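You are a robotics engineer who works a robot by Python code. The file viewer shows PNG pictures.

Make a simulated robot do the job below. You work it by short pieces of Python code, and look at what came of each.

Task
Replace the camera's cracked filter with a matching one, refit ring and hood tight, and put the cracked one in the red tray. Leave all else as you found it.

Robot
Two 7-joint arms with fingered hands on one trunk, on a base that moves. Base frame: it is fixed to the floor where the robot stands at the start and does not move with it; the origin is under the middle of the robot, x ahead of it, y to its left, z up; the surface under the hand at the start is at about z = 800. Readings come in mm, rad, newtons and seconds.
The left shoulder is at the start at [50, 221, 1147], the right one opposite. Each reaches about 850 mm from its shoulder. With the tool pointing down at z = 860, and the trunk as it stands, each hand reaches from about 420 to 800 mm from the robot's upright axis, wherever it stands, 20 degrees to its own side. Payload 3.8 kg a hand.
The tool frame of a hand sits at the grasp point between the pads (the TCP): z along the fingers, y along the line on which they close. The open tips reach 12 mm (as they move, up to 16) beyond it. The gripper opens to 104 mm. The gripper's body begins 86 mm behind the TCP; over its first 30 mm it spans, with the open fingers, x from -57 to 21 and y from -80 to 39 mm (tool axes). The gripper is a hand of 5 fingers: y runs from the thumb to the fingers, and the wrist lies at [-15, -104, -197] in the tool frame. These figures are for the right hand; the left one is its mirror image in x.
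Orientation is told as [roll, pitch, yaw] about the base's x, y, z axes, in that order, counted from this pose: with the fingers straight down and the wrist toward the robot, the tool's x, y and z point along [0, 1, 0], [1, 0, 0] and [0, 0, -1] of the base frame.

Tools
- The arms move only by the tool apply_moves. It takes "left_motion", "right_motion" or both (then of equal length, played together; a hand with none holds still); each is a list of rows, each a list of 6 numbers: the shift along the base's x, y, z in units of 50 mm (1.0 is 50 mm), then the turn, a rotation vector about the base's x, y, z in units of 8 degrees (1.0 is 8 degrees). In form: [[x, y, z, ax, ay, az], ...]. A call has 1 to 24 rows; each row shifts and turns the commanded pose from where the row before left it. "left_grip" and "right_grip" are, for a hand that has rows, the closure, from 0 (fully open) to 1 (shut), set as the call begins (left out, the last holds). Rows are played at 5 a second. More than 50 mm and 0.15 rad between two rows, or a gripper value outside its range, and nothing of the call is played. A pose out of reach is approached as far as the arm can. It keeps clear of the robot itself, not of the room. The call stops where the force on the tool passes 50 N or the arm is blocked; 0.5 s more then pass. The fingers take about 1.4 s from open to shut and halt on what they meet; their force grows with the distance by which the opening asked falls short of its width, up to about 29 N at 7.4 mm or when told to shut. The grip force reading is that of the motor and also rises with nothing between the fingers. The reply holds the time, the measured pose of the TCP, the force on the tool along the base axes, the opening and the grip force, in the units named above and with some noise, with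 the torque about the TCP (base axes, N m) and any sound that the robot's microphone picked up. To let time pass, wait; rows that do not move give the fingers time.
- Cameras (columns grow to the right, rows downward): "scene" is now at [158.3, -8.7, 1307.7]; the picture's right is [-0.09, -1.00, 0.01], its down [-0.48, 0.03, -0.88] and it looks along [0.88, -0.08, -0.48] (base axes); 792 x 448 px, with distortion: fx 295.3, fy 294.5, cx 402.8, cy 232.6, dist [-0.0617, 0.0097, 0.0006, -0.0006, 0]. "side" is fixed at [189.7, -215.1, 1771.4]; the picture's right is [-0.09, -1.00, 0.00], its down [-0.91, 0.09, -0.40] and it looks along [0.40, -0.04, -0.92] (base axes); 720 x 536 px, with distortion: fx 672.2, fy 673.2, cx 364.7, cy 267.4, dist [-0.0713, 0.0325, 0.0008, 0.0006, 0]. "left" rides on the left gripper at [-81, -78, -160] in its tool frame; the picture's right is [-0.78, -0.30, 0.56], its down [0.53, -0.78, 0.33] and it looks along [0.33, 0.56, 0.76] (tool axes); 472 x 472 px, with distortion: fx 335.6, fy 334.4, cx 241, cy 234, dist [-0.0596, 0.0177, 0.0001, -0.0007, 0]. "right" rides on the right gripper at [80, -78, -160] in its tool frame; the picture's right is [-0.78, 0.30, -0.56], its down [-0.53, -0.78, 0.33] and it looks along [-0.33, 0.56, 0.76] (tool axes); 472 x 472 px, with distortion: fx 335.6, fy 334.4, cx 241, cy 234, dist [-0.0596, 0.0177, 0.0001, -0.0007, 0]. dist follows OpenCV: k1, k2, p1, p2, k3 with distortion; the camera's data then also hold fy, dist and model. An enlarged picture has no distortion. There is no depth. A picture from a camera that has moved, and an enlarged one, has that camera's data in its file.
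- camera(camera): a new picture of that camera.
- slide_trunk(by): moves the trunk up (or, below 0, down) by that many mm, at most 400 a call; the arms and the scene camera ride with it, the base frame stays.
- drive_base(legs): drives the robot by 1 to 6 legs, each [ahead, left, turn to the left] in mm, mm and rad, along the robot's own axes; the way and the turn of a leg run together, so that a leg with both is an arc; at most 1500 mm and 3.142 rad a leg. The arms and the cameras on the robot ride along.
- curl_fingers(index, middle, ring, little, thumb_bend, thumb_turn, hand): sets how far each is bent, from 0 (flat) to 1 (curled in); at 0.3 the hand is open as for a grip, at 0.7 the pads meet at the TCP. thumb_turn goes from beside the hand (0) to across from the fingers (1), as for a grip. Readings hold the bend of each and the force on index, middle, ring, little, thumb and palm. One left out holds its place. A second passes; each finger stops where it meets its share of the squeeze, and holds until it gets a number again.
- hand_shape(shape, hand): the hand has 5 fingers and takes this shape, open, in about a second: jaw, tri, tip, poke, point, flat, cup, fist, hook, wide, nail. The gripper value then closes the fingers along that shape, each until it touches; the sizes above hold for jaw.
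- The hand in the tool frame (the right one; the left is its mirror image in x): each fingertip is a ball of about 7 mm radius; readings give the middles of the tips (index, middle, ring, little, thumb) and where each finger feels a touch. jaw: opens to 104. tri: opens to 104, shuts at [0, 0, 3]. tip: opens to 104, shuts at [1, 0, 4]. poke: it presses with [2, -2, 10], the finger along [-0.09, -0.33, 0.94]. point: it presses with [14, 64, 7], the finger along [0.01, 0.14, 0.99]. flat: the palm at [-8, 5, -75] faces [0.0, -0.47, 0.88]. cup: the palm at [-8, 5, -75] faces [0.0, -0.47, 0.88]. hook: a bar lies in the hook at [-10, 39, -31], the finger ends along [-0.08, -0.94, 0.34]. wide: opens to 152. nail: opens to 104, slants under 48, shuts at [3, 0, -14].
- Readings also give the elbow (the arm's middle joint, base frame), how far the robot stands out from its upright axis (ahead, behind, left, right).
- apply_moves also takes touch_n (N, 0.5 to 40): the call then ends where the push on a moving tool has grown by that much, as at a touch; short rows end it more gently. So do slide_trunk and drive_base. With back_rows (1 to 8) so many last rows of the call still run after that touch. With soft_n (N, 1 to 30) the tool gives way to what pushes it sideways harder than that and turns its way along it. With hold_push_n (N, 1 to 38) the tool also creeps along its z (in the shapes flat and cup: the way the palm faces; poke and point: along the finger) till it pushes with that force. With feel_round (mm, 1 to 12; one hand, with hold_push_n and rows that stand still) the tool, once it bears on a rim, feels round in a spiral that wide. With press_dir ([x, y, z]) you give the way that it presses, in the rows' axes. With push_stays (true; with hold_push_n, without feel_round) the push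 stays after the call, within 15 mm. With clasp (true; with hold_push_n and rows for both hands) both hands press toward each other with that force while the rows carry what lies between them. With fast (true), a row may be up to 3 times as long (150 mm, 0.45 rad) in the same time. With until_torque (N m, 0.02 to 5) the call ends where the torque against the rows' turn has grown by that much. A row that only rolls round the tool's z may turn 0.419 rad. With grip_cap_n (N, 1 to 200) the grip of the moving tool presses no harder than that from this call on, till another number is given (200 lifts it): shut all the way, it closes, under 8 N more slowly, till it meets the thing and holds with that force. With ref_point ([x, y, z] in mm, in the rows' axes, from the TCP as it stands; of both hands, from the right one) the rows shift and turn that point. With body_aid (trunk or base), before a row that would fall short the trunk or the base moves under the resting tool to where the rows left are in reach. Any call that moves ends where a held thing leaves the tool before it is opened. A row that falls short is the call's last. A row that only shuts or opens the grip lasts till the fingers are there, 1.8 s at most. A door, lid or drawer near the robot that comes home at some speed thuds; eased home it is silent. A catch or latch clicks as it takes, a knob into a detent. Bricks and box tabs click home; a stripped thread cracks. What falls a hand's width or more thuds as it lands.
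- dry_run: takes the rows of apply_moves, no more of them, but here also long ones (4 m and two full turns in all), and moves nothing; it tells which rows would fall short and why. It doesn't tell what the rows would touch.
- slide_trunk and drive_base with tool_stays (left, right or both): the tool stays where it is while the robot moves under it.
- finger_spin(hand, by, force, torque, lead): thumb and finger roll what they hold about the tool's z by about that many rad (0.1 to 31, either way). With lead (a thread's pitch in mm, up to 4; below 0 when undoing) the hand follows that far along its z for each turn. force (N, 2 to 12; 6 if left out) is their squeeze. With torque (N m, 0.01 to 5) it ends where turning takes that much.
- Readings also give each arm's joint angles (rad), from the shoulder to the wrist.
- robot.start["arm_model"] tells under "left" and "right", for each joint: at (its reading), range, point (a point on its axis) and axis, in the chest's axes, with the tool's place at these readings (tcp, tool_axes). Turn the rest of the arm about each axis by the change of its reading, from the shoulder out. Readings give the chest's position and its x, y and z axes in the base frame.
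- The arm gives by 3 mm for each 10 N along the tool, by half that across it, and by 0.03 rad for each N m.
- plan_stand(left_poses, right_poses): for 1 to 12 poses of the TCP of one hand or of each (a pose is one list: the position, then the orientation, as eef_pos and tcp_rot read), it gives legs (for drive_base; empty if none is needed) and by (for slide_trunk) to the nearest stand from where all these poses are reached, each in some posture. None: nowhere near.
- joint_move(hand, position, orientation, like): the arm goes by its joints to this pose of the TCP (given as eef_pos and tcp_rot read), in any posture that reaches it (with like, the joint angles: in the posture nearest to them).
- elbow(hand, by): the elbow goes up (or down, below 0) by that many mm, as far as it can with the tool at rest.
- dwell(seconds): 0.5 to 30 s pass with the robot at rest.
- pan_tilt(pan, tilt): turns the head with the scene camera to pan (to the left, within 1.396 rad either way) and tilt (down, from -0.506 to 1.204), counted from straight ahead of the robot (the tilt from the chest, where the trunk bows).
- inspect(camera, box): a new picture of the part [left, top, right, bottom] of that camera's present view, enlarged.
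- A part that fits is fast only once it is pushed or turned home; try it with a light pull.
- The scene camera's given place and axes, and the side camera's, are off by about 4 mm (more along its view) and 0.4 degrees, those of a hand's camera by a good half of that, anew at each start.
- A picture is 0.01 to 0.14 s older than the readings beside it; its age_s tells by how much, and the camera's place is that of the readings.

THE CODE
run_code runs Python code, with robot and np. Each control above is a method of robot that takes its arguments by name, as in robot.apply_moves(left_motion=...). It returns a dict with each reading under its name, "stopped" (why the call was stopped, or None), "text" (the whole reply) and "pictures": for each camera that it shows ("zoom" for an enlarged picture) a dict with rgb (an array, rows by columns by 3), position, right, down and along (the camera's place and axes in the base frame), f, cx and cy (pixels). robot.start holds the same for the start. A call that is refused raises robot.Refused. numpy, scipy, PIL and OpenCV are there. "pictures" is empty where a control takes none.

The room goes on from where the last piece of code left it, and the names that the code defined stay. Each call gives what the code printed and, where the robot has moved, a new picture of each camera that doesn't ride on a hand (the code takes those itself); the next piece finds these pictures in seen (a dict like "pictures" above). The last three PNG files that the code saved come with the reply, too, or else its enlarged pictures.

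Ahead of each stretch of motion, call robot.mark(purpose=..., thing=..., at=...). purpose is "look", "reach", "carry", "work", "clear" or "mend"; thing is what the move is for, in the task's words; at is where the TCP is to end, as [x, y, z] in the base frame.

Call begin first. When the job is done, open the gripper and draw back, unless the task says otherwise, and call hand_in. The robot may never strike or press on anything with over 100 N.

Request:
begin()

```text
The code runs in /workdir/runs/start0.
t: 0.0
left_eef_pos: [490.8, -77.2, 1078.7]
left_tcp_rot: [0.0, 0.0, 0.0]
left_contact_force: [0.3, 0.7, 0.2]
left_wrist_torque: [0.03, -0.03, -0.04]
left_opening: 103.2
left_finger_force: 0.1
left_shape: jaw
left_bend: [0.3, 0.3, 0.3, 0.3, 0.3, 0.97]
left_finger forces: [0.1, 0.0, 0.0, 0.0, 0.0, 0.0]
left_fingertips: [[-5.8, 57.9, 3.3], [11.1, 59.2, 4.0], [28.3, 60.3, 0.1], [42.9, 57.5, -18.6], [0.4, -58.8, 2.8]]
left_joint angles: [1.538, 0.079, -1.026, 1.682, 0.726, -1.965, 1.187]
left_elbow: [340.8, 217.9, 1112.3]
right_eef_pos: [339.6, -461.3, 1005.1]
right_tcp_rot: [0.001, 0.0, -0.001]
right_contact_force: [-0.3, 0.6, 0.2]
right_wrist_torque: [-0.01, 0.01, 0.0]
right_opening: 103.5
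right_finger_force: 0.2
right_shape: jaw
right_bend: [0.3, 0.3, 0.3, 0.3, 0.3, 0.97]
right_finger forces: [0.0, 0.0, 0.0, 0.0, 0.1, 0.0]
right_fingertips: [[6.3, 57.8, 3.4], [-11.3, 59.5, 3.9], [-27.4, 59.0, 0.9], [-43.3, 57.3, -19.1], [0.0, -59.1, 1.5]]
right_joint angles: [0.956, 2.375, -0.983, 2.26, 2.014, -0.613, -0.038]
right_elbow: [-80.5, -440.1, 1290.0]
trunk travel left (down, up): [-225.0, 231.0]
robot x, y, heading: [-0.8, -0.9, -0.004]
stands out: [567.0, 320.0, 290.0, 523.0]
chest position: [10.8, -0.6, 1152.0]
chest axes: [[0.99, 0.0, -0.141], [0.0, 1.0, 0.0001], [0.141, -0.0001, 0.99]]
head pan, tilt: [-0.091, 0.356]
at 0 s; pictures: scene, side
```

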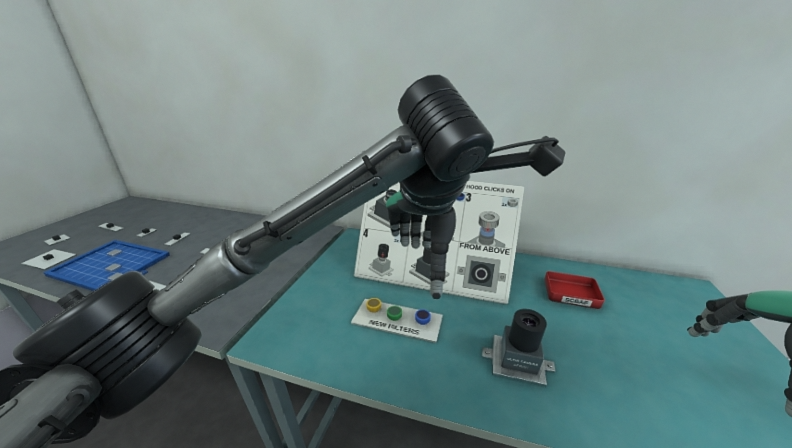

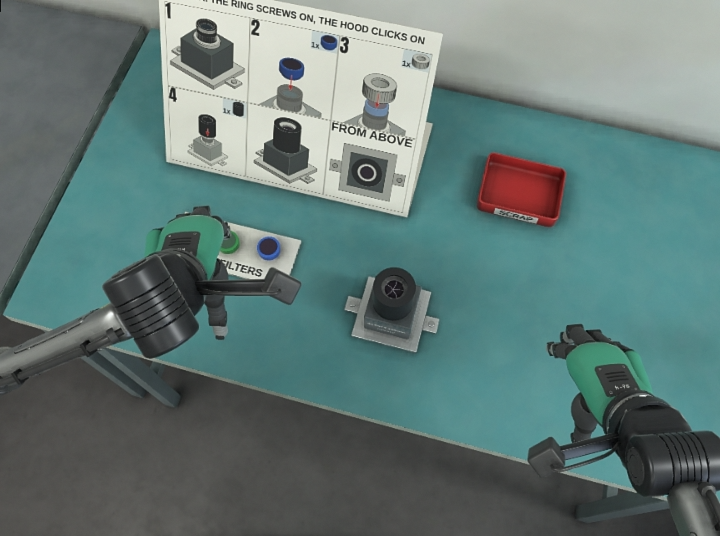

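```python
from PIL import Image
import cv2
print(robot.start.keys())
def save(p,name):
    Image.fromarray(p['rgb']).save(name)
r=robot.inspect(camera='side',box=[150,0,450,225]); save(r['pictures']['zoom'],'a.png')
print({k:v for k,v in r['pictures']['zoom'].items() if k!='rgb'}, r['pictures']['zoom']['rgb'].shape)
r=robot.inspect(camera='side',box=[335,255,455,360]); save(r['pictures']['zoom'],'b.png'); zs=r['pictures']['zoom']
r=robot.inspect(camera='scene',box=[465,295,585,395]); save(r['pictures']['zoom'],'c.png'); zc=r['pictures']['zoom']
print(r['text'])
```

```text
dict_keys(['stopped', 'text', 't', 'left_eef_pos', 'left_tcp_rot', 'left_contact_force', 'left_wrist_torque', 'left_opening', 'left_finger_force', 'left_shape', 'left_bend', 'left_finger forces', 'left_fingertips', 'left_joint angles', 'left_elbow', 'right_eef_pos', 'right_tcp_rot', 'right_contact_force', 'right_wrist_torque', 'right_opening', 'right_finger_force', 'right_shape', 'right_bend', 'right_finger forces', 'right_fingertips', 'right_joint angles', 'right_elbow', 'trunk travel left (down, up)', 'robot x, y, heading', 'stands out', 'chest position', 'chest axes', 'head pan, tilt', 'pictures', 'arm_model'])
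{'position': array([ 189.7, -215.1, 1771.4]), 'right': array([-0.0938, -0.9956,  0.    ]), 'down': array([-0.9113,  0.0858, -0.4027]), 'along': array([ 0.4009, -0.0378, -0.9153]), 'f': 1580.9, 'cx': 515.7, 'cy': 639.5, 'age_s': 0.102} (540, 720, 3)
4.19 times; it has an f, cx and cy of its own
at 0 s; pictures: a.png, b.png, c.png
```

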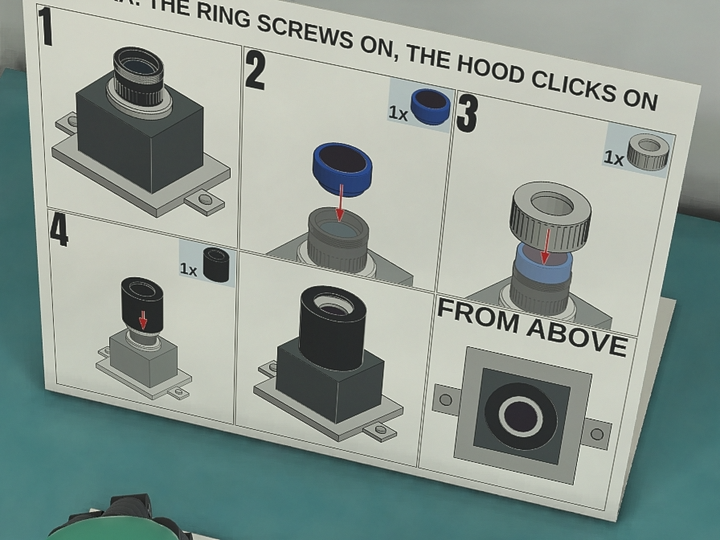

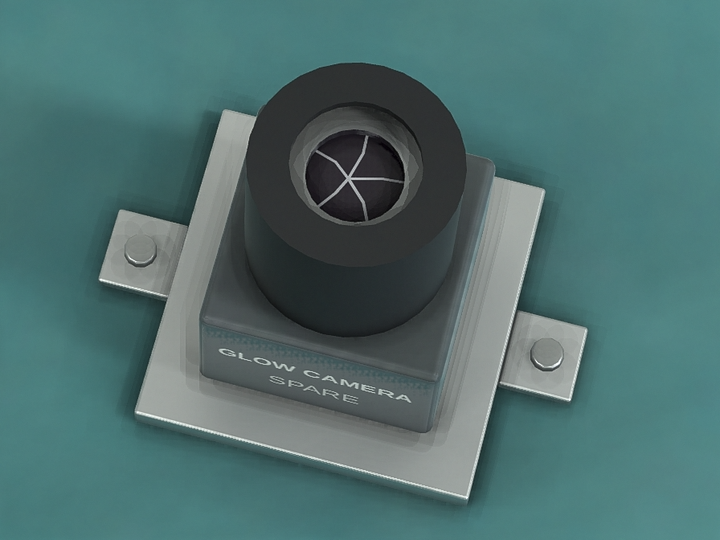

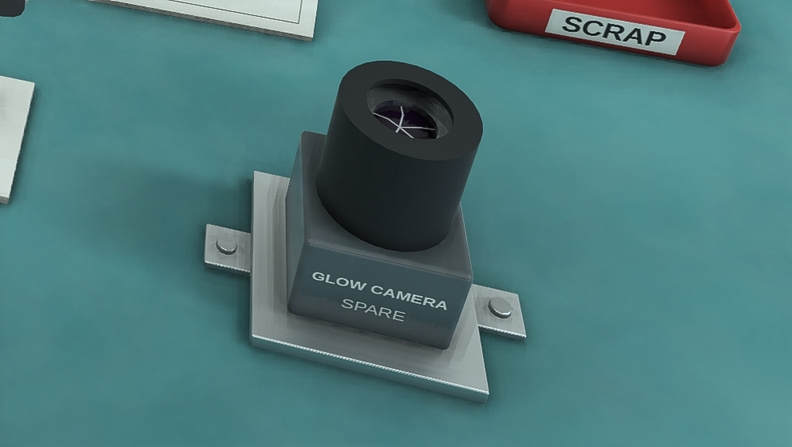

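```python
r=robot.inspect(camera='scene',box=[345,280,455,350]); save(r['pictures']['zoom'],'a.png'); zcf=r['pictures']['zoom']
r=robot.inspect(camera='side',box=[200,205,320,295]); save(r['pictures']['zoom'],'b.png'); zsf=r['pictures']['zoom']
r=robot.inspect(camera='scene',box=[345,165,545,305]); save(r['pictures']['zoom'],'c.png')
for z in (zs,zc,zcf,zsf): print({k:v for k,v in z.items() if k!='rgb'})
print(robot.start['arm_model'])
```

```text
{'position': array([ 189.7, -215.1, 1771.4]), 'right': array([-0.0938, -0.9956,  0.    ]), 'down': array([-0.9113,  0.0858, -0.4027]), 'along': array([ 0.4009, -0.0378, -0.9153]), 'f': 3456.8, 'cx': 203.6, 'cy': 63.6, 'age_s': 0.102}
{'position': array([ 158.3,   -8.7, 1307.7]), 'right': array([-0.0894, -0.9959,  0.0126]), 'down': array([-0.4754,  0.0315, -0.8792]), 'along': array([ 0.8752, -0.0846, -0.4763]), 'f': 1238.0, 'cx': -133.5, 'cy': -263.9, 'age_s': 0.111}
{'position': array([ 158.3,   -8.7, 1307.7]), 'right': array([-0.0894, -0.9959,  0.0126]), 'down': array([-0.4754,  0.0315, -0.8792]), 'along': array([ 0.8752, -0.0846, -0.4763]), 'f': 1849.7, 'cx': 413.3, 'cy': -298.4, 'age_s': 0.111}
{'position': array([ 189.7, -215.1, 1771.4]), 'right': array([-0.0938, -0.9956,  0.    ]), 'down': array([-0.9113,  0.0858, -0.4027]), 'along': array([ 0.4009, -0.0378, -0.9153]), 'f': 4005.4, 'cx': 986.4, 'cy': 374.2, 'age_s': 0.102}
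{'left': {'at': [1.53711, 0.07837, -1.02573, 1.6818, 0.72536, -1.96454, 1.18595], 'range': [[-1.15192, 2.96706], [-0.40143, 2.56563], [-2.56563, 2.56563], [0.03491, 2.51327], [-2.86234, 2.86234], [-2.00713, 2.00713], [-3.00197, 3.00197]], 'point': [[39.8, 152.2, 0.2], [39.8, 221.2, 0.2], [127.0, 228.1, -2.7], [333.2, 218.9, 5.7], [360.0, 128.6, 60.6], [354.0, -62.3, 175.8], [393.0, -62.3, 137.0]], 'axis': [[0.0, -1.0, 0.0001], [0.0335, 0.0001, 0.9994], [-0.9964, -0.0783, 0.0334], [0.0119, -0.5169, -0.856], [0.0266, 0.8559, -0.5165], [-0.6542, -0.3758, -0.6564], [-0.7082, -0.0002, 0.706]], 'slides': [False, False, False, False, False, False, False], 'tcp': [485.2, -77.3, -4.8], 'tool_axes': [[-0.0004, 1.0, -0.0001], [0.99, 0.0005, 0.1408], [0.1408, -0.0001, -0.99]]}, 'right': {'at': [0.95696, 2.37522, -0.98245, 2.25968, 2.01324, -0.61313, -0.03787], 'range': [[-1.15192, 2.96706], [-0.40143, 2.56563], [-2.56563, 2.56563], [0.03491, 2.51327], [-2.86234, 2.86234], [-2.00713, 2.00713], [-3.00197, 3.00197]], 'point': [[39.8, -151.9, 0.3], [39.7, -221.0, 0.3], [-11.9, -281.7, 36.6], [-108.9, -441.2, 125.0], [-4.0, -470.6, 119.0], [215.7, -475.4, 81.1], [254.7, -475.5, 42.3]], 'axis': [[0.0, -1.0, 0.0001], [-0.5758, -0.0001, -0.8176], [-0.589, -0.6935, 0.4149], [0.1643, 0.4, 0.9017], [0.9852, -0.0218, -0.1698], [-0.0267, -0.9993, -0.0267], [0.7085, -0.0001, -0.7057]], 'slides': [False, False, False, False, False, False, False], 'tcp': [346.9, -460.5, -99.4], 'tool_axes': [[0.0, 1.0, -0.0002], [0.99, 0.0001, 0.1411], [0.1411, -0.0002, -0.99]]}}
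at 0 s; pictures: a.png, b.png, c.png
```

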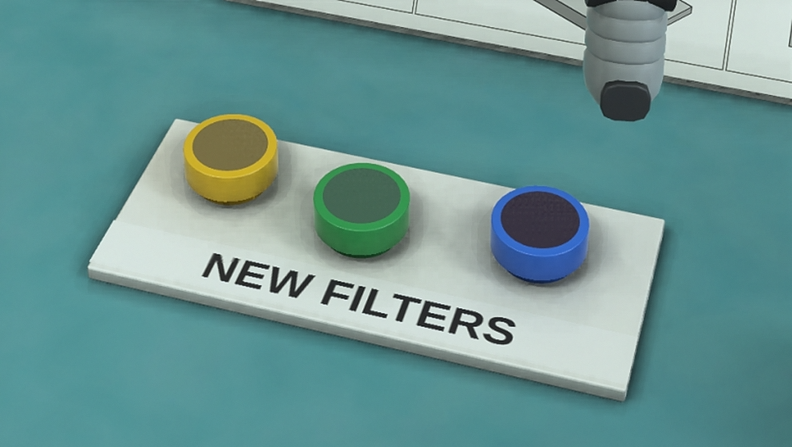

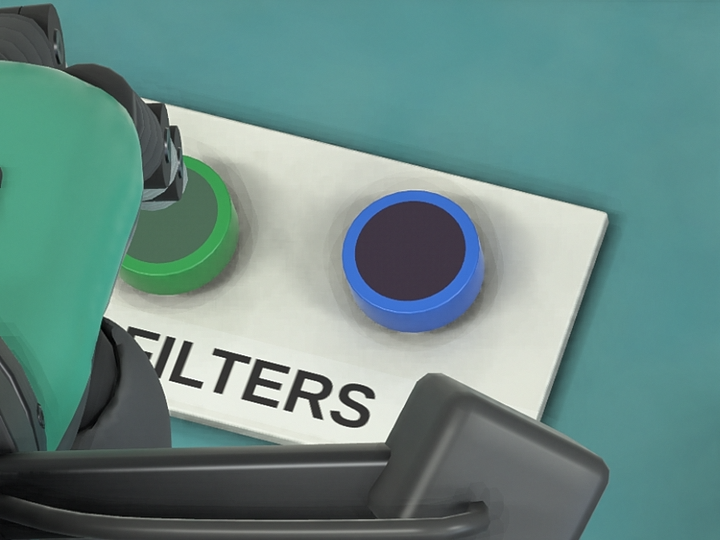

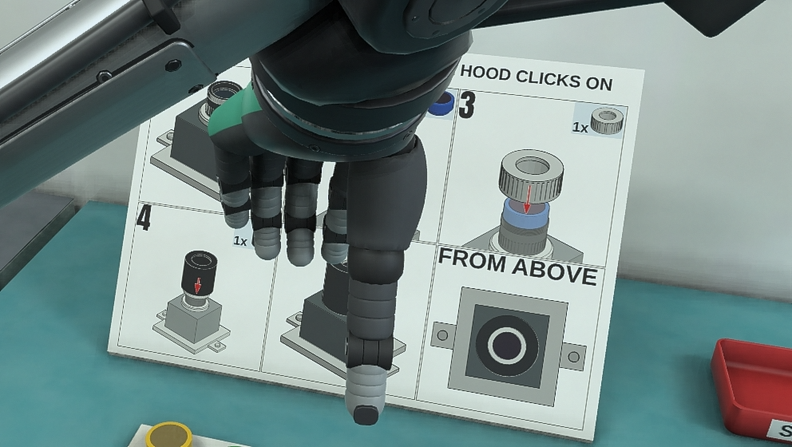

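```python
def ray(p,u,v):
    if p.get('dist') is not None and np.any(p.get('dist')):
        K=np.array([[p['f'],0,p['cx']],[0,p.get('fy',p['f']),p['cy']],[0,0,1.]])
        x,y=cv2.undistortPoints(np.array([[[u,v]]],float),K,np.array(p['dist'],float))[0,0]
    else:
        x=(u-p['cx'])/p['f']; y=(v-p['cy'])/p['f']
    d=p['along']+x*p['right']+y*p['down']
    return np.array(p['position'],float), d/np.linalg.norm(d)
def tri(*obs):
    A=np.zeros((3,3));b=np.zeros(3);R=[]
    for p,u,v in obs:
        o,d=ray(p,u,v);M=np.eye(3)-np.outer(d,d);A+=M;b+=M@o;R.append((o,M))
    x=np.linalg.solve(A,b)
    return x.round(1),[round(float(np.linalg.norm(M@(x-o))),1) for o,M in R]
def onz(p,u,v,z):
    o,d=ray(p,u,v); return (o+d*(z-o[2])/d[2])
def proj(p,X):
    X=np.atleast_2d(X)-p['position']
    c=np.stack([X@p['right'],X@p['down'],X@p['along']],1)
    if p.get('dist') is not None and np.any(p.get('dist')):
        K=np.array([[p['f'],0,p['cx']],[0,p.get('fy',p['f']),p['cy']],[0,0,1.]])
        return cv2.projectPoints(c,np.zeros(3),np.zeros(3),K,np.array(p['dist'],float))[0][:,0]
    return np.stack([p['f']*c[:,0]/c[:,2]+p['cx'],p['f']*c[:,1]/c[:,2]+p['cy']],1)
print('hood top',tri((zs,357,165),(zc,410,110)))
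print('crack',tri((zs,348,179),(zc,399,126)))
print('bolt L',tri((zs,140,249),(zc,226,246)))
print('bolt R',tri((zs,547,353),(zc,500,306)))
print('plate FL',tri((zs,135,413),(zc,250,336)))
print('plate FR',tri((zs,468,498),(zc,489,395)))
print('plate BL',tri((zs,223,110),(zc,254,171)))
print('body FL top',tri((zs,202,318),(zc,305,243)))
print('body FR top',tri((zs,440,378),(zc,472,282)))
print('blue top',tri((zsf,410,251),(zcf,540,219)))
print('card BR',tri((zsf,607,212),(zcf,664,220)))
P=robot.start['pictures']
print({k:v for k,v in P['side'].items() if k!='rgb'})
print('tray', tri((P['side'],490,154),(P['scene'],546,272)), tri((P['side'],566,171),(P['scene'],594,278)), tri((P['side'],557,220),(P['scene'],604,300)))
```

```text
hood top (array([ 535.9, -288.9,  905.5]), [0.7, 0.7])
crack (array([ 536.3, -286.7,  895.2]), [1.0, 1.0])
bolt L (array([ 558.5, -230.2,  795.9]), [0.5, 0.5])
bolt R (array([ 514.2, -347.7,  796.9]), [0.8, 0.8])
plate FL (array([ 507.1, -223.7,  798.2]), [1.4, 1.4])
plate FR (array([ 472.1, -318.8,  796.7]), [0.7, 0.7])
plate BL (array([ 599.5, -259.2,  800.3]), [0.6, 0.6])
body FL top (array([ 517.5, -244.8,  846. ]), [1.0, 1.0])
body FR top (array([ 493.7, -310.3,  844.3]), [0.6, 0.6])
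blue top (array([ 656.4, -106.4,  819.3]), [0.3, 0.3])
card BR (array([ 673. , -157.6,  799. ]), [0.2, 0.2])
{'position': array([ 189.7, -215.1, 1771.4]), 'right': array([-0.0938, -0.9956,  0.    ]), 'down': array([-0.9113,  0.0858, -0.4027]), 'along': array([ 0.4009, -0.0378, -0.9153]), 'f': 672.2, 'cx': 364.7, 'cy': 267.4, 'fy': 673.2, 'dist': array([-0.0713,  0.0325,  0.0008,  0.0006,  0.    ]), 'model': 'radial', 'age_s': 0.102}
tray (array([ 795.1, -483.6,  817.7]), [0.3, 0.3]) (array([ 748.5, -602.4,  822.9]), [1.1, 1.1]) (array([ 659.6, -567.7,  823.2]), [1.2, 1.2])
at 0 s; pictures: none, as the robot has not moved
```

```python
r=robot.inspect(camera='side',box=[160,5,260,100]); save(r['pictures']['zoom'],'a.png')
r=robot.inspect(camera='side',box=[250,30,350,120]); save(r['pictures']['zoom'],'b.png')
r=robot.inspect(camera='side',box=[335,50,435,140]); save(r['pictures']['zoom'],'c.png')
```

```text
at 0 s; pictures: a.png, b.png, c.png
```

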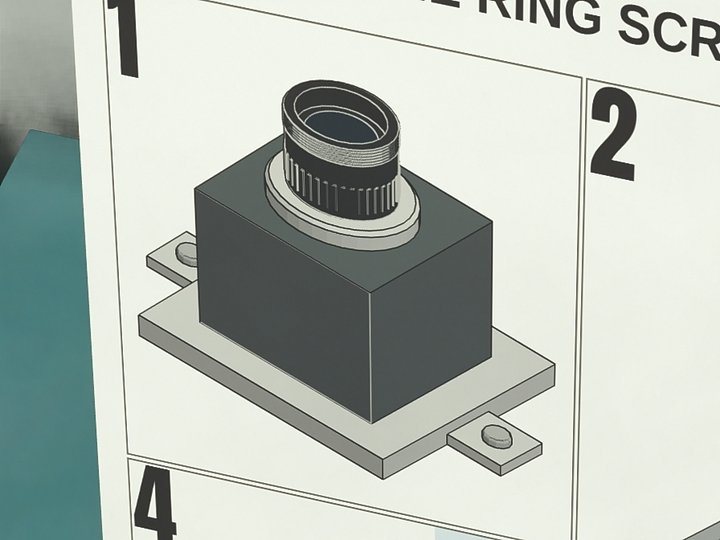

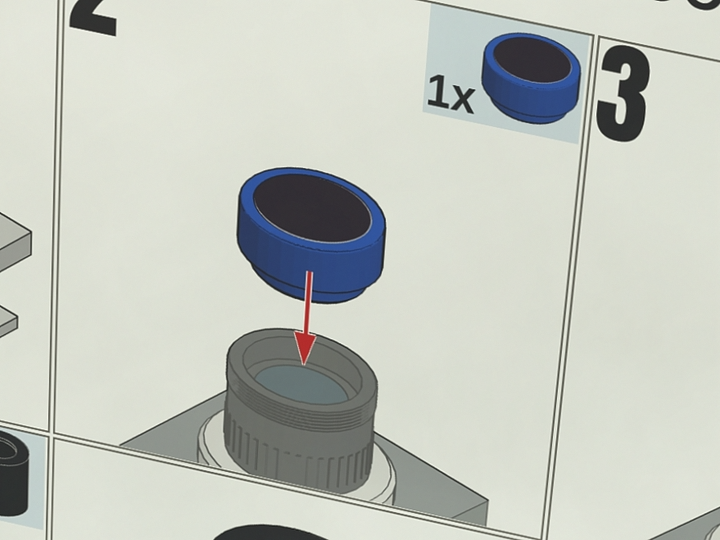

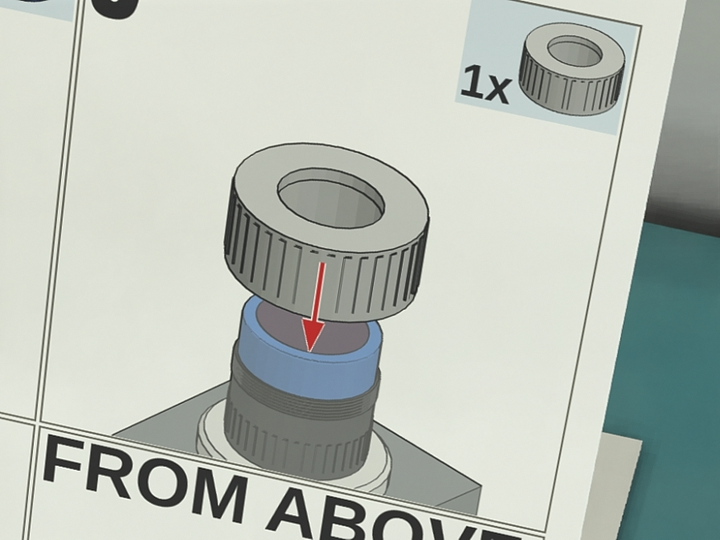

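```python
from scipy.optimize import least_squares
from scipy import ndimage as ndi
def circ(c,r,n=120,a0=0,a1=2*np.pi):
    t=np.linspace(a0,a1,n); return np.stack([c[0]+r*np.cos(t),c[1]+r*np.sin(t),np.full(n,c[2])],1)
def overlay(p,circles,name=None,scale=1,pts=[]):
    im=p['rgb'].copy()
    if scale!=1: im=cv2.resize(im,None,fx=scale,fy=scale,interpolation=cv2.INTER_CUBIC)
    for c,r in circles:
        for u,v in proj(p,circ(c,r,60)):
            cv2.circle(im,(int(round((u+.5)*scale-.5)),int(round((v+.5)*scale-.5))),1,(255,0,0),-1)
    for X in pts:
        u,v=proj(p,X)[0]; cv2.drawMarker(im,(int(round(u*scale)),int(round(v*scale))),(255,255,0),cv2.MARKER_CROSS,12,1)
    if name: Image.fromarray(im).save(name)
    return im
def edgepts(p,c,r,w=6,a0=0,a1=2*np.pi,n=90,thr=2):
    im=ndi.gaussian_filter(p['rgb'].astype(float),(1,1,0))
    uv=proj(p,circ(c,r,n,a0,a1)); uv2=proj(p,circ(c,r+0.5,n,a0,a1))
    tg=np.gradient(uv,axis=0); nr=np.stack([tg[:,1],-tg[:,0]],1); nr/=np.linalg.norm(nr,axis=1)[:,None]
    out=[]
    s=np.arange(-w,w+.01,.25)
    for q,nn in zip(uv,nr):
        pp=q+s[:,None]*nn
        val=np.stack([ndi.map_coordinates(im[...,k],[pp[:,1],pp[:,0]],order=1,mode='nearest') for k in range(3)],1)
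        g=np.linalg.norm(val[4:]-val[:-4],axis=1)
        i=g.argmax()
        if g[i]>thr and 0<i<len(g)-1: out.append(pp[i+2])
    return np.array(out)
def fitz(p,pts,z):
    X=np.array([onz(p,u,v,z) for u,v in pts])[:,:2]
    c0=X.mean(0)
    f=least_squares(lambda q:np.linalg.norm(X-q[:2],axis=1)-q[2],[*c0,np.linalg.norm(X-c0,axis=1).mean()],loss='soft_l1',f_scale=0.15)
    return f.x, np.median(np.abs(f.fun))
def fitcirc(p,c,r,w=8,it=3,**k):
    c=np.array(c,float)
    for i in range(it):
        pts=edgepts(p,c,r,w=max(3,w/(i+1)),**k); q,e=fitz(p,pts,c[2]); c[:2]=q[:2]; r=q[2]
    return c.round(2),round(r,2),round(e,2),len(pts)
for z in (903,905,907):
    print(z,fitcirc(zs,[536,-288.5,z],29.7),fitcirc(zc,[536,-289,z],29.7))
for z in (817,819,821):
    print(z,fitcirc(zsf,[656.4,-106.4,z],14),fitcirc(zcf,[656.4,-106.4,z],14))
overlay(zs,[([536,-288.5,905],29.7),([536,-288.5,845],29.7),([536,-288.5,905],18)],'a.png')
overlay(zc,[([536,-289,905],29.7),([536,-289,845],29.7),([536,-289,905],18)],'b.png')
overlay(zcf,[([656.4,-106.4,819.3],18),([656.4,-106.4,805.3],18),([656.4,-106.4,799],14.5)],'c.png');
```

```text
903 (array([ 536.87, -289.26,  903.  ]), np.float64(29.87), np.float64(0.05), 85) (array([ 540.18, -290.6 ,  903.  ]), np.float64(29.95), np.float64(0.08), 83)
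905 (array([ 536.07, -289.08,  905.  ]), np.float64(29.8), np.float64(0.05), 85) (array([ 538.28, -289.21,  905.  ]), np.float64(29.8), np.float64(0.08), 83)
907 (array([ 535.27, -288.92,  907.  ]), np.float64(29.73), np.float64(0.05), 85) (array([ 536.39, -287.82,  907.  ]), np.float64(29.66), np.float64(0.09), 83)
817 (array([ 657.57, -106.36,  817.  ]), np.float64(14.6), np.float64(0.05), 90) (array([ 659.12, -106.58,  817.  ]), np.float64(14.5), np.float64(0.05), 90)
819 (array([ 656.59, -106.59,  819.  ]), np.float64(14.57), np.float64(0.05), 90) (array([ 657.08, -106.18,  819.  ]), np.float64(14.44), np.float64(0.07), 90)
821 (array([ 655.61, -106.82,  821.  ]), np.float64(14.53), np.float64(0.05), 90) (array([ 655.04, -105.78,  821.  ]), np.float64(14.39), np.float64(0.07), 90)
at 0 s; pictures: a.png, b.png, c.png
```

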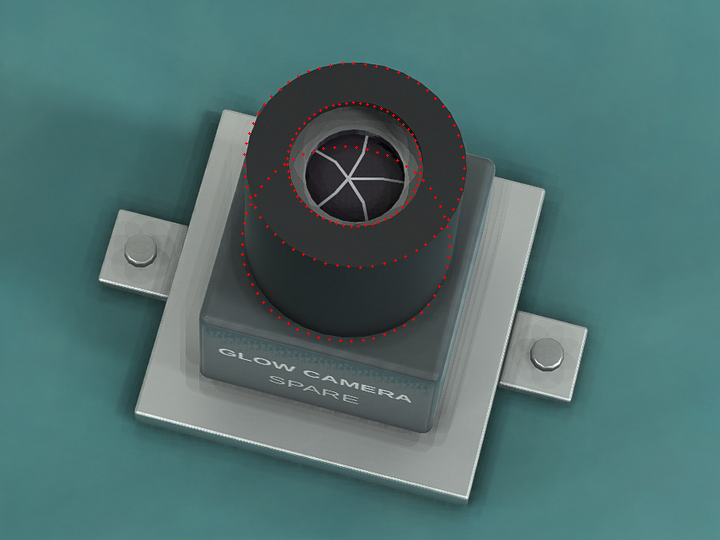

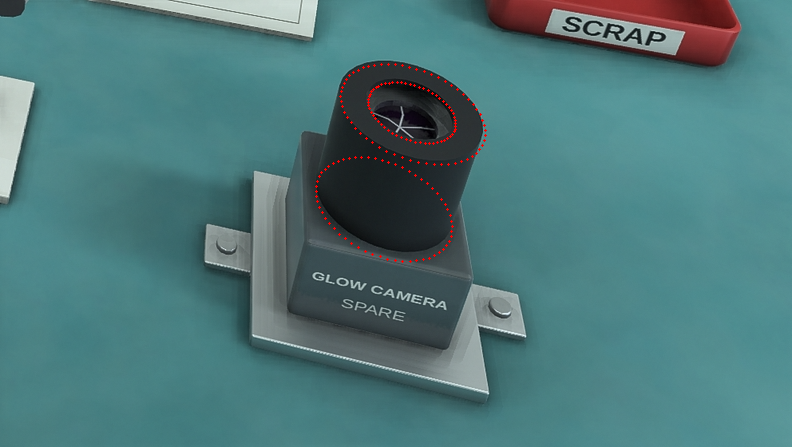

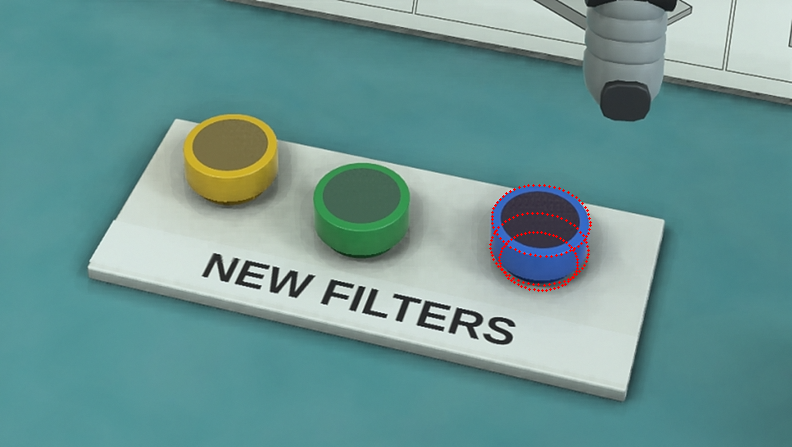

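```python
L0=robot.camera(camera='left')['pictures']['left']; R0=robot.camera(camera='right')['pictures']['right']
print({k:v for k,v in L0.items() if k!='rgb'})
overlay(L0,[([535.5,-288.5,907],29.7),([656.4,-106.4,819.3],18)],'a.png',2)
overlay(R0,[([535.5,-288.5,907],29.7),([656.4,-106.4,819.3],18)],'b.png',2);
```

```text
{'position': array([ 413.4, -158.3, 1237.7]), 'right': array([-0.2945, -0.7767, -0.5568]), 'down': array([-0.7775,  0.5335, -0.3328]), 'along': array([ 0.5556,  0.3349, -0.761 ]), 'f': 335.6, 'cx': 241.0, 'cy': 234.0, 'fy': 334.4, 'dist': array([-0.0596,  0.0177,  0.0001, -0.0007,  0.    ]), 'model': 'radial', 'age_s': 0.082}
at 0 s; pictures: a.png, b.png
```

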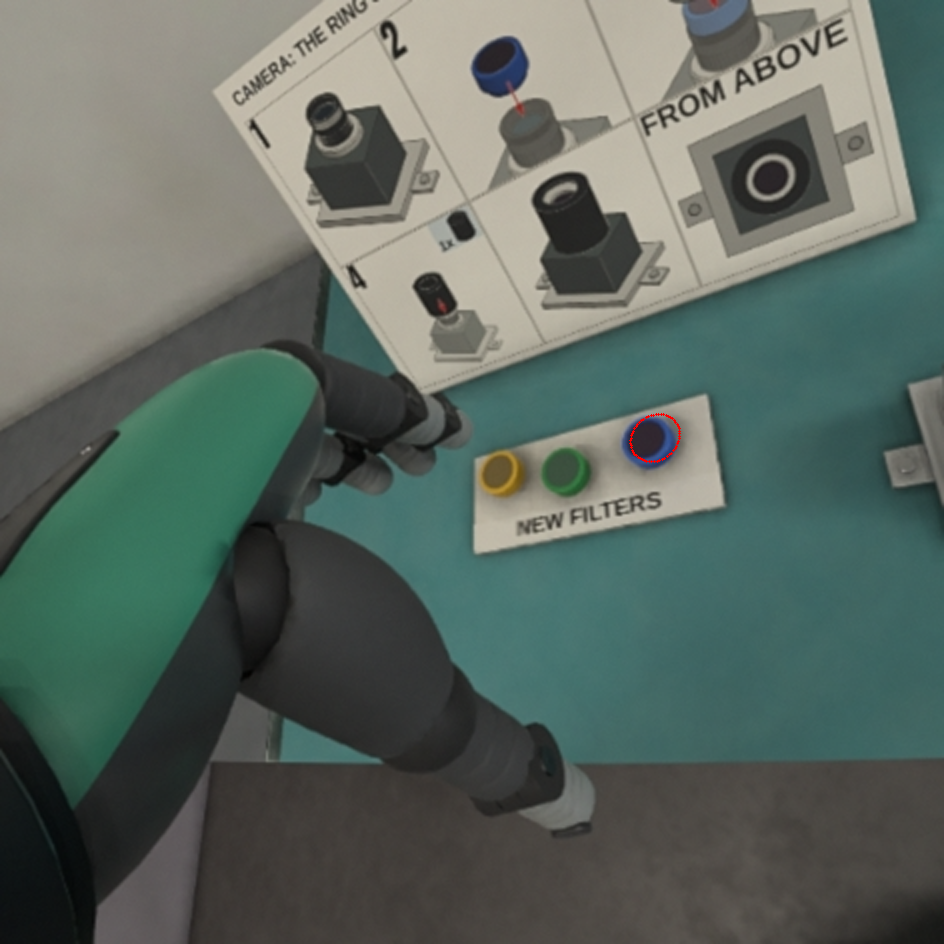

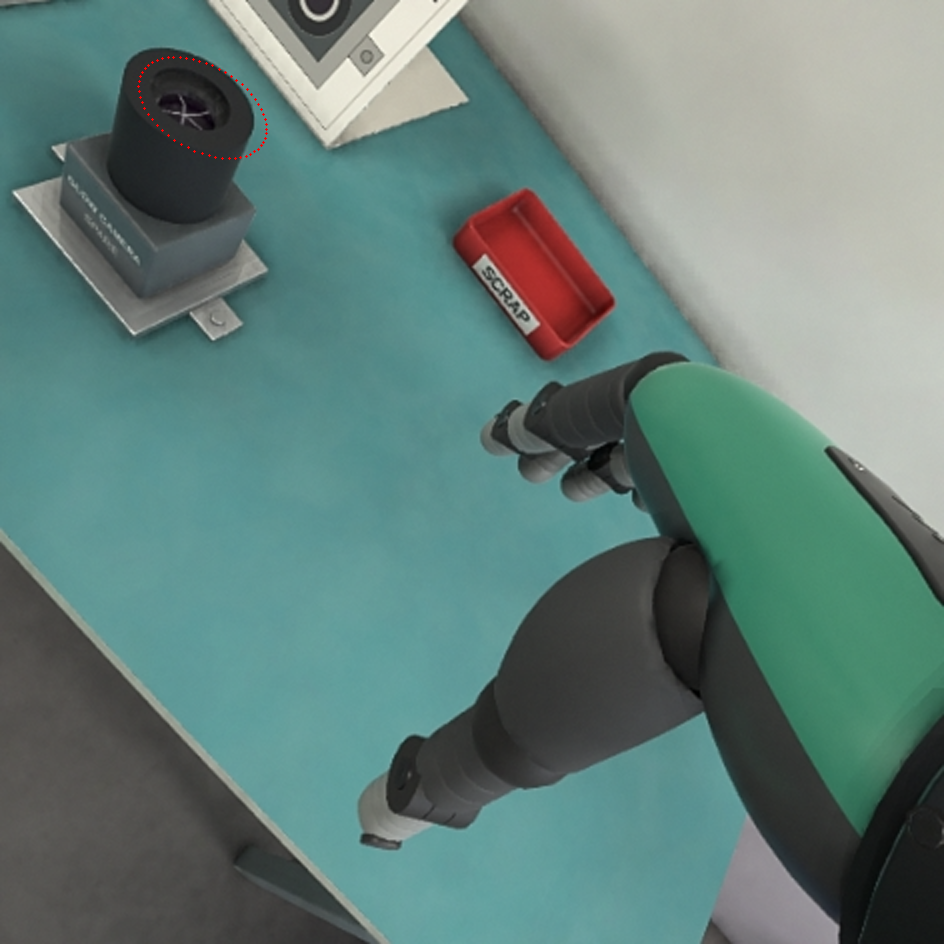

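```python
zr=robot.inspect(camera='right',box=[0,15,160,175])['pictures']['zoom']; save(zr,'a.png')
zl=robot.inspect(camera='left',box=[220,160,380,320])['pictures']['zoom']; save(zl,'b.png')
zl2=robot.inspect(camera='left',box=[312,60,472,280])['pictures']['zoom']; save(zl2,'c.png')
print(zr['rgb'].shape,zl['rgb'].shape,zl2['rgb'].shape)
```

```text
(472, 472, 3) (472, 472, 3) (472, 472, 3)
at 0 s; pictures: a.png, b.png, c.png
```

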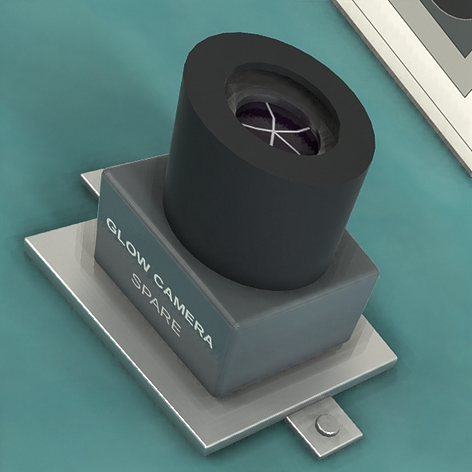

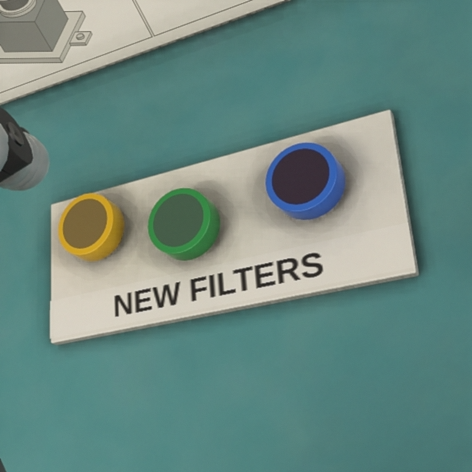

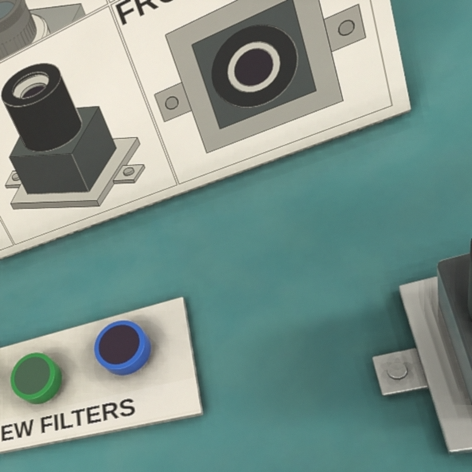

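```python
from scipy.spatial.transform import Rotation as Rot
CAMS=['side','scene','left','right']
def adj(p,q):
    B=np.stack([p['right'],p['down'],p['along']],1)
    U,_,Vt=np.linalg.svd(B);B=U@Vt
    B2=B@Rot.from_rotvec(q[3:]).as_matrix()
    o=dict(p); o['position']=p['position']+B@q[:3]; o['right'],o['down'],o['along']=B2.T
    return o
PO=[] # (cam,pic,name,u,v,sigma)
def addp(cam,pic,s=1.2,**k):
    for n,(u,v) in k.items(): PO.append((cam,pic,n,u,v,s))
addp('side',zs,crack=(348,179),bL=(140,249),bR=(547,353),FL=(135,412),FR=(468,498),BL=(223,110),BR=(545,188),tRF=(572,398),tLF=(99,278),tLB=(120,209),tRB=(587,327))
addp('scene',zc,crack=(399,127),bL=(226,246),bR=(500,306),FL=(250,336),FR=(489,395),BL=(254,171),tRF=(526,336),tLF=(205,261),tLB=(207,224),tRB=(518,293))
addp('right',zr,crack=(273,131),bR=(327,423),FL=(24,238),FR=(206,448),BR=(397,357),tRF=(320,455),tRB=(362,433))
addp('left',zl2,1.0,bL=(398,369),FL=(449,450),BL=(400,286),tLF=(381,395),tLB=(373,356),cBR=(184,297),cFR=(202,413))
addp('left',zl,1.0,cBR=(391,110),cFR=(417,272),cFL=(51,342),yel=(86,223),grn=(180,220),blu=(301,177))
addp('scene',zcf,cBR=(664,220),cFR=(626,393),cFL=(89,266),yel=(230,145),grn=(362,195),blu=(540,219))
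addp('side',zsf,cBR=(607,212),blu=(410,251))
CO=[] # (cam,pic,name,pts)
def addc(cam,pic,name,c,r,**k):
    c2,r2,e,n=fitcirc(pic,c,r,**k); pts=edgepts(pic,c2,r2,w=3,**{a:b for a,b in k.items() if a in('a0','a1','thr')}); CO.append((cam,pic,name,pts)); print(cam,name,c2,r2,e,n); return c2,r2
addc('side',zs,'hood',[536,-288.5,905],29.7); addc('scene',zc,'hood',[538,-289,905],29.7)
h=onz(zr,279,107,905); addc('right',zr,'hood',h,29.7)
addc('side',zsf,'blue',[656.5,-106.5,819],14.5); addc('scene',zcf,'blue',[657,-106.2,819],14.5); addc('left',zl,'blue',onz(zl,301,177,819),14.5,w=4)
C0={'hood':[536,-289,905,29.7],'blue':[656.5,-106.5,819,14.5]}
def BA(verbose=True):
    names=sorted({o[2] for o in PO}); cn=sorted({o[2] for o in CO})
    X0=[tri(*[(o[1],o[3],o[4]) for o in PO if o[2]==n])[0] for n in names]
    x0=np.concatenate([np.zeros(24),np.ravel(X0),np.ravel([C0[n] for n in cn])])
    def f(x):
        Q=x[:24].reshape(4,6); X=x[24:24+3*len(names)].reshape(-1,3); C=x[24+3*len(names):].reshape(-1,4)
        res=[]
        for i,c in enumerate(CAMS):
            s=np.array([3,3,5,.006,.006,.006])*(1 if i<2 else .55); res.append(Q[i]/s)
        cache={}
        def A(cam,pic):
            if id(pic) not in cache: cache[id(pic)]=adj(pic,Q[CAMS.index(cam)])
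            return cache[id(pic)]
        for cam,pic,n,u,v,s in PO:
            res.append((proj(A(cam,pic),X[names.index(n)])[0]-[u,v])/s)
        for cam,pic,n,pts in CO:
            a=A(cam,pic); c=C[cn.index(n)]
            d=a['along']+np.outer((pts[:,0]-a['cx'])/a['f'],a['right'])+np.outer((pts[:,1]-a['cy'])/a['f'],a['down'])
            Y=a['position']+d*((c[2]-a['position'][2])/d[:,2])[:,None]
            res.append((np.linalg.norm(Y[:,:2]-c[:2],axis=1)-c[3])/0.2*np.sqrt(6/len(pts)))
        return np.concatenate(res)
    s=least_squares(f,x0,loss='soft_l1',f_scale=2,x_scale='jac')
    x=s.x; cov=np.linalg.inv(s.jac.T@s.jac); sd=np.sqrt(np.diag(cov))
    global QQ,PT,CI
    QQ=dict(zip(CAMS,x[:24].reshape(4,6))); PT=dict(zip(names,x[24:24+3*len(names)].reshape(-1,3))); CI=dict(zip(cn,x[24+3*len(names):].reshape(-1,4)))
    if verbose:
        print('cost',s.cost)
        for c in CAMS: print(c,QQ[c][:3].round(1),np.degrees(QQ[c][3:]).round(2))
        print({n:PT[n].round(1).tolist() for n in names})
        for n,s_ in zip(cn,sd[24+3*len(names):].reshape(-1,4)): print(n,CI[n].round(2),s_.round(2))
BA()
```

```text
side hood [ 536.07 -289.08  905.  ] 29.8 0.05 85
scene hood [ 538.28 -289.21  905.  ] 29.8 0.04 83
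right hood [ 536.53 -281.2   905.  ] 30.25 0.08 79
side blue [ 656.59 -106.59  819.  ] 14.57 0.05 90
scene blue [ 657.08 -106.18  819.  ] 14.44 0.07 90
left blue [ 658.9  -100.37  819.  ] 14.57 0.09 90
cost 19.153769708594297
side [-1.2 -0.6 -0.3] [-0.08 -0.22  0.08]
scene [-0.6  0.4 -6.1] [ 0.15 -0.34 -0.01]
left [1.3 1.  0.2] [-0.01  0.05  0.06]
right [ 1.1 -1.3  0.7] [-0.09  0.06  0.04]
{'BL': [597.1, -254.3, 803.7], 'BR': [562.9, -348.3, 803.0], 'FL': [505.1, -219.2, 801.2], 'FR': [469.7, -313.5, 800.9], 'bL': [556.4, -225.6, 799.0], 'bR': [511.7, -342.2, 801.1], 'blu': [655.1, -101.6, 820.9], 'cBR': [671.1, -152.7, 801.3], 'cFL': [661.7, 64.3, 803.5], 'cFR': [591.3, -122.9, 800.9], 'crack': [534.3, -282.2, 897.5], 'grn': [672.3, -37.3, 820.7], 'tLB': [570.0, -220.4, 798.8], 'tLF': [548.5, -212.0, 798.6], 'tRB': [519.1, -355.5, 799.3], 'tRF': [497.9, -347.8, 798.2], 'yel': [704.3, 12.0, 819.9]}
blue [ 655.61 -101.5   820.66   14.51] [3.15 1.85 3.81 0.12]
hood [ 533.87 -283.86  909.58   29.69] [2.26 1.45 2.92 0.2 ]
at 0 s; pictures: none, as the robot has not moved
```

```python
R0m=np.array([[0,1,0],[1,0,0],[0,0,-1.]]).T
ST=dict(robot.start)
def upd(r):
    for k,v in r.items():
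        if k!='pictures': ST[k]=v
    return r
def pos(h): return np.array(ST[h+'_eef_pos'],float)
def rot(h): return Rot.from_euler('xyz',ST[h+'_tcp_rot'])
def Rtool(h): return rot(h).as_matrix()@R0m
def Y(deg): return Rot.from_euler('z',deg,degrees=True)
def path(h,wps,R1=None,step=35,rstep=0.12,n=None,p0=None,r0=None,blend=30,rfrac=(0,1)):
    p0=pos(h) if p0 is None else np.array(p0,float); r0=rot(h) if r0 is None else r0
    W=[p0]+[np.array(w,float) for w in wps]
    pts=[W[0]]
    for i in range(1,len(W)-1):
        a,b,c=W[i-1],W[i],W[i+1]; la,lc=np.linalg.norm(a-b),np.linalg.norm(c-b)
        A=b+(a-b)/la*min(blend,la*.49); C=b+(c-b)/lc*min(blend,lc*.49)
        for t in np.linspace(0,1,12): pts.append((1-t)**2*A+2*t*(1-t)*b+t*t*C)
    pts.append(W[-1]); pts=np.array(pts)
    s=np.r_[0,np.cumsum(np.linalg.norm(np.diff(pts,axis=0),axis=1))]
    rv=np.zeros(3) if R1 is None else (R1*r0.inv()).as_rotvec()
    if n is None: n=int(max(2,np.ceil(max(s[-1]/step,np.linalg.norm(rv)/rstep/(rfrac[1]-rfrac[0]))+1.5)))
    w=np.minimum(1,np.minimum(np.arange(1,n+1),np.arange(n,0,-1))/2.5); u=np.r_[0,np.cumsum(w)/w.sum()]
    Pp=np.stack([np.interp(u*s[-1],s,pts[:,k]) for k in range(3)],1)
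    ur=np.clip((u-rfrac[0])/(rfrac[1]-rfrac[0]),0,1)
    return [list(map(float,np.r_[(Pp[i+1]-Pp[i])/50,rv*(ur[i+1]-ur[i])/np.radians(8)])) for i in range(n)]
def show(r,h):
    upd(r)
    print('t',r.get('t'),'stopped',r['stopped'])
    for hh in ([h] if isinstance(h,str) else h):
        print(hh,{k[len(hh)+1:]:v for k,v in r.items() if k.startswith(hh+'_') and k[len(hh)+1:] not in('elbow',)})
    ex=[l for l in r['text'].split('\n') if not l.startswith(('left_','right_','t:','trunk travel','robot x','stands out','chest','head pan'))]
    print(ex)
    return r
def mv(h,rows,grip=None,**k):
    a={h+'_motion':rows}
    if grip is not None: a[h+'_grip']=grip
    return show(robot.apply_moves(**a,**k),h)
for yaw in (-30,-45,-60):
    rows=path('left',[[534,-284,975],[534,-284,890]],Y(yaw))
    print(yaw,robot.dry_run(left_motion=rows)['text'])
for yaw in (0,-15):
    rows=path('right',[[534,-284,950],[534,-284,885],[534,-284,950],[725,-530,880],[655,-101,900],[655,-101,812]],Y(yaw),n=24)
    print(yaw,robot.dry_run(right_motion=rows)['text'])
S=adj(P['side'],QQ['side'])
print([onz(S,u,v,797).round() for u,v in [(3,318),(150,30),(360,415),(640,493),(715,150)]])
print([onz(S,u,v,822).round() for u,v in [(490,154),(566,171),(557,220),(479,202)]])
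```

```text
-30 left hand would fall short: row 8 (row 8: joint 2 at its end (1 is at the shoulder); short by 7.0 mm and 0.017 rad; the last pose is in reach with the trunk moved by -100.0 mm; with body_aid the robot looks for a place from which the rows are in reach)
left fingertips at the last pose, as now bent (base frame): [[581.0, -318.0, 888.0], [590.0, -304.0, 887.0], [600.0, -290.0, 891.0], [605.0, -275.0, 910.0], [483.0, -255.0, 889.0]]
-45 every row is in reach
left fingertips at the last pose, as now bent (base frame): [[571.0, -329.0, 888.0], [583.0, -318.0, 887.0], [596.0, -307.0, 891.0], [604.0, -294.0, 910.0], [492.0, -242.0, 889.0]]
-60 every row is in reach
left fingertips at the last pose, as now bent (base frame): [[558.0, -337.0, 888.0], [573.0, -330.0, 887.0], [588.0, -322.0, 891.0], [600.0, -312.0, 910.0], [504.0, -233.0, 889.0]]
0 right hand would fall short: row 14, 22, 23, 24 (row 14: the arm is stretched; short by 21.0 mm and 0.0 rad; another posture of the arm reaches the last pose; with body_aid the robot looks for a place from which the rows are in reach)
right fingertips at the last pose, as now bent (base frame): [[714.0, -94.0, 809.0], [715.0, -111.0, 808.0], [715.0, -128.0, 812.0], [713.0, -143.0, 831.0], [597.0, -101.0, 810.0]]
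-15 right hand would fall short: row 14, 21, 22, 23, 24 (row 14: the arm is stretched; short by 6.0 mm and 0.0 rad; another posture of the arm reaches the last pose; with body_aid the robot looks for a place from which the rows are in reach)
right fingertips at the last pose, as now bent (base frame): [[713.0, -110.0, 809.0], [710.0, -126.0, 808.0], [705.0, -143.0, 812.0], [699.0, -157.0, 831.0], [599.0, -85.0, 810.0]]
[array([584., 322., 797.]), array([1148.,  112.,  797.]), array([ 385., -221.,  797.]), array([ 237., -601.,  797.]), array([ 781., -880.,  797.])]
[array([ 791., -477.,  822.]), array([ 747., -597.,  822.]), array([ 658., -563.,  822.]), array([ 702., -444.,  822.])]
at 0 s; pictures: scene, side
```

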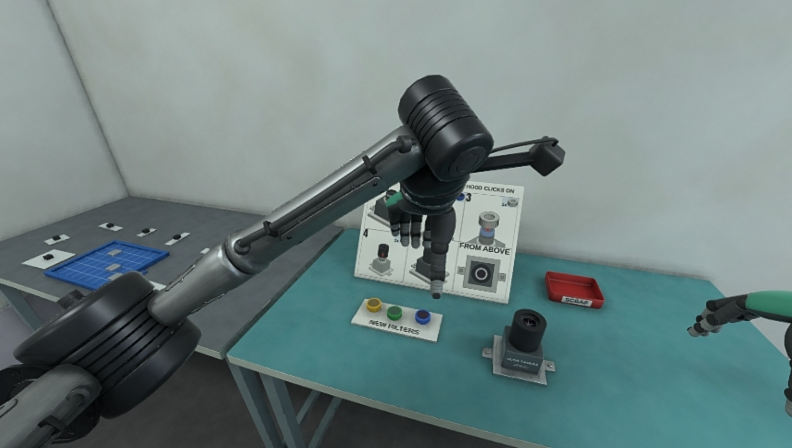

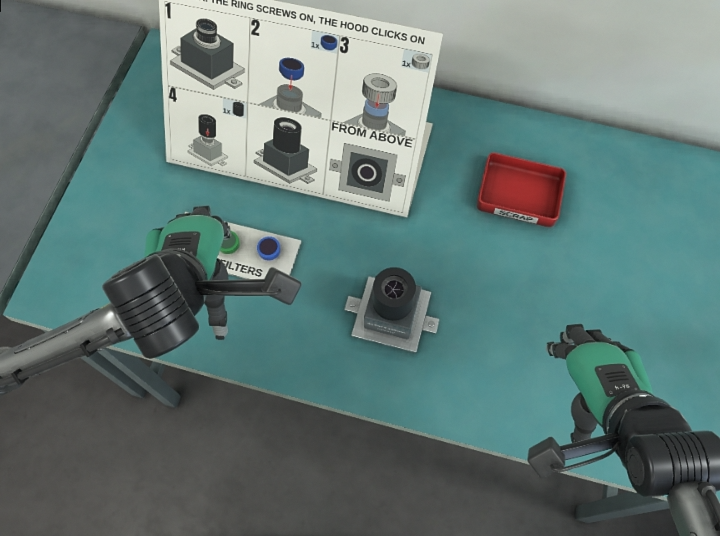

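```python
def dr(h,legs,verbose=True):
    p=pos(h); r=rot(h); rows=[]
    for wps,R1,n in legs:
        rows+=path(h,wps,R1,n=n,p0=p,r0=r); p=np.array(wps[-1],float); r=R1 if R1 is not None else r
    t=robot.dry_run(**{h+'_motion':rows})['text']
    return t.split('\n')[0]
for y0 in (0,15,30):
  for yt,pt in ((-20,0),(-25,-15)):
    Rt=Y(yt)*Rot.from_euler('y',pt,degrees=True)
    print(y0,yt,pt,dr('right',[([[534,-284,950]],Y(y0),4),([[534,-284,885]],None,2),([[534,-284,930],[712,-515,870]],Rt,5),([[712,-515,812]],None,2),([[712,-515,870],[655,-101,880]],Y(y0),7),([[655,-101,812]],None,2)]))
print(robot.plan_stand(right_poses=[[534,-284,885,0,0,0],[720,-518,812,0,0,-.35],[655,-101,812,0,0,0.2]],left_poses=[[534,-284,890,0,0,-.8]])['text'])
```

```text
0 -20 0 right hand would fall short: row 11, 12, 13, 14, 20, 21, 22 (row 11: the arm is stretched; short by 6.0 mm and 0.0 rad; another posture of the arm reaches the last pose; with body_aid the robot looks for a place from which the rows are in reach)
0 -25 -15 right hand would fall short: row 20, 21, 22 (row 20: the arm would meet the other arm; short by 19.0 mm and 0.017 rad; another posture of the arm reaches the last pose; with body_aid the robot looks for a place from which the rows are in reach)
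15 -20 0 right hand would fall short: row 11, 12, 13, 14 (row 11: the arm is stretched; short by 6.0 mm and 0.017 rad; another posture of the arm reaches the last pose; with body_aid the robot looks for a place from which the rows are in reach)
15 -25 -15 every row is in reach
30 -20 0 right hand would fall short: row 11, 12, 13, 14 (row 11: the arm is stretched; short by 6.0 mm and 0.017 rad; another posture of the arm reaches the last pose; with body_aid the robot looks for a place from which the rows are in reach)
30 -25 -15 every row is in reach
legs: [[75.0, -150.0, 0.0]]
by: -100.0
at 0 s; pictures: scene, side
```

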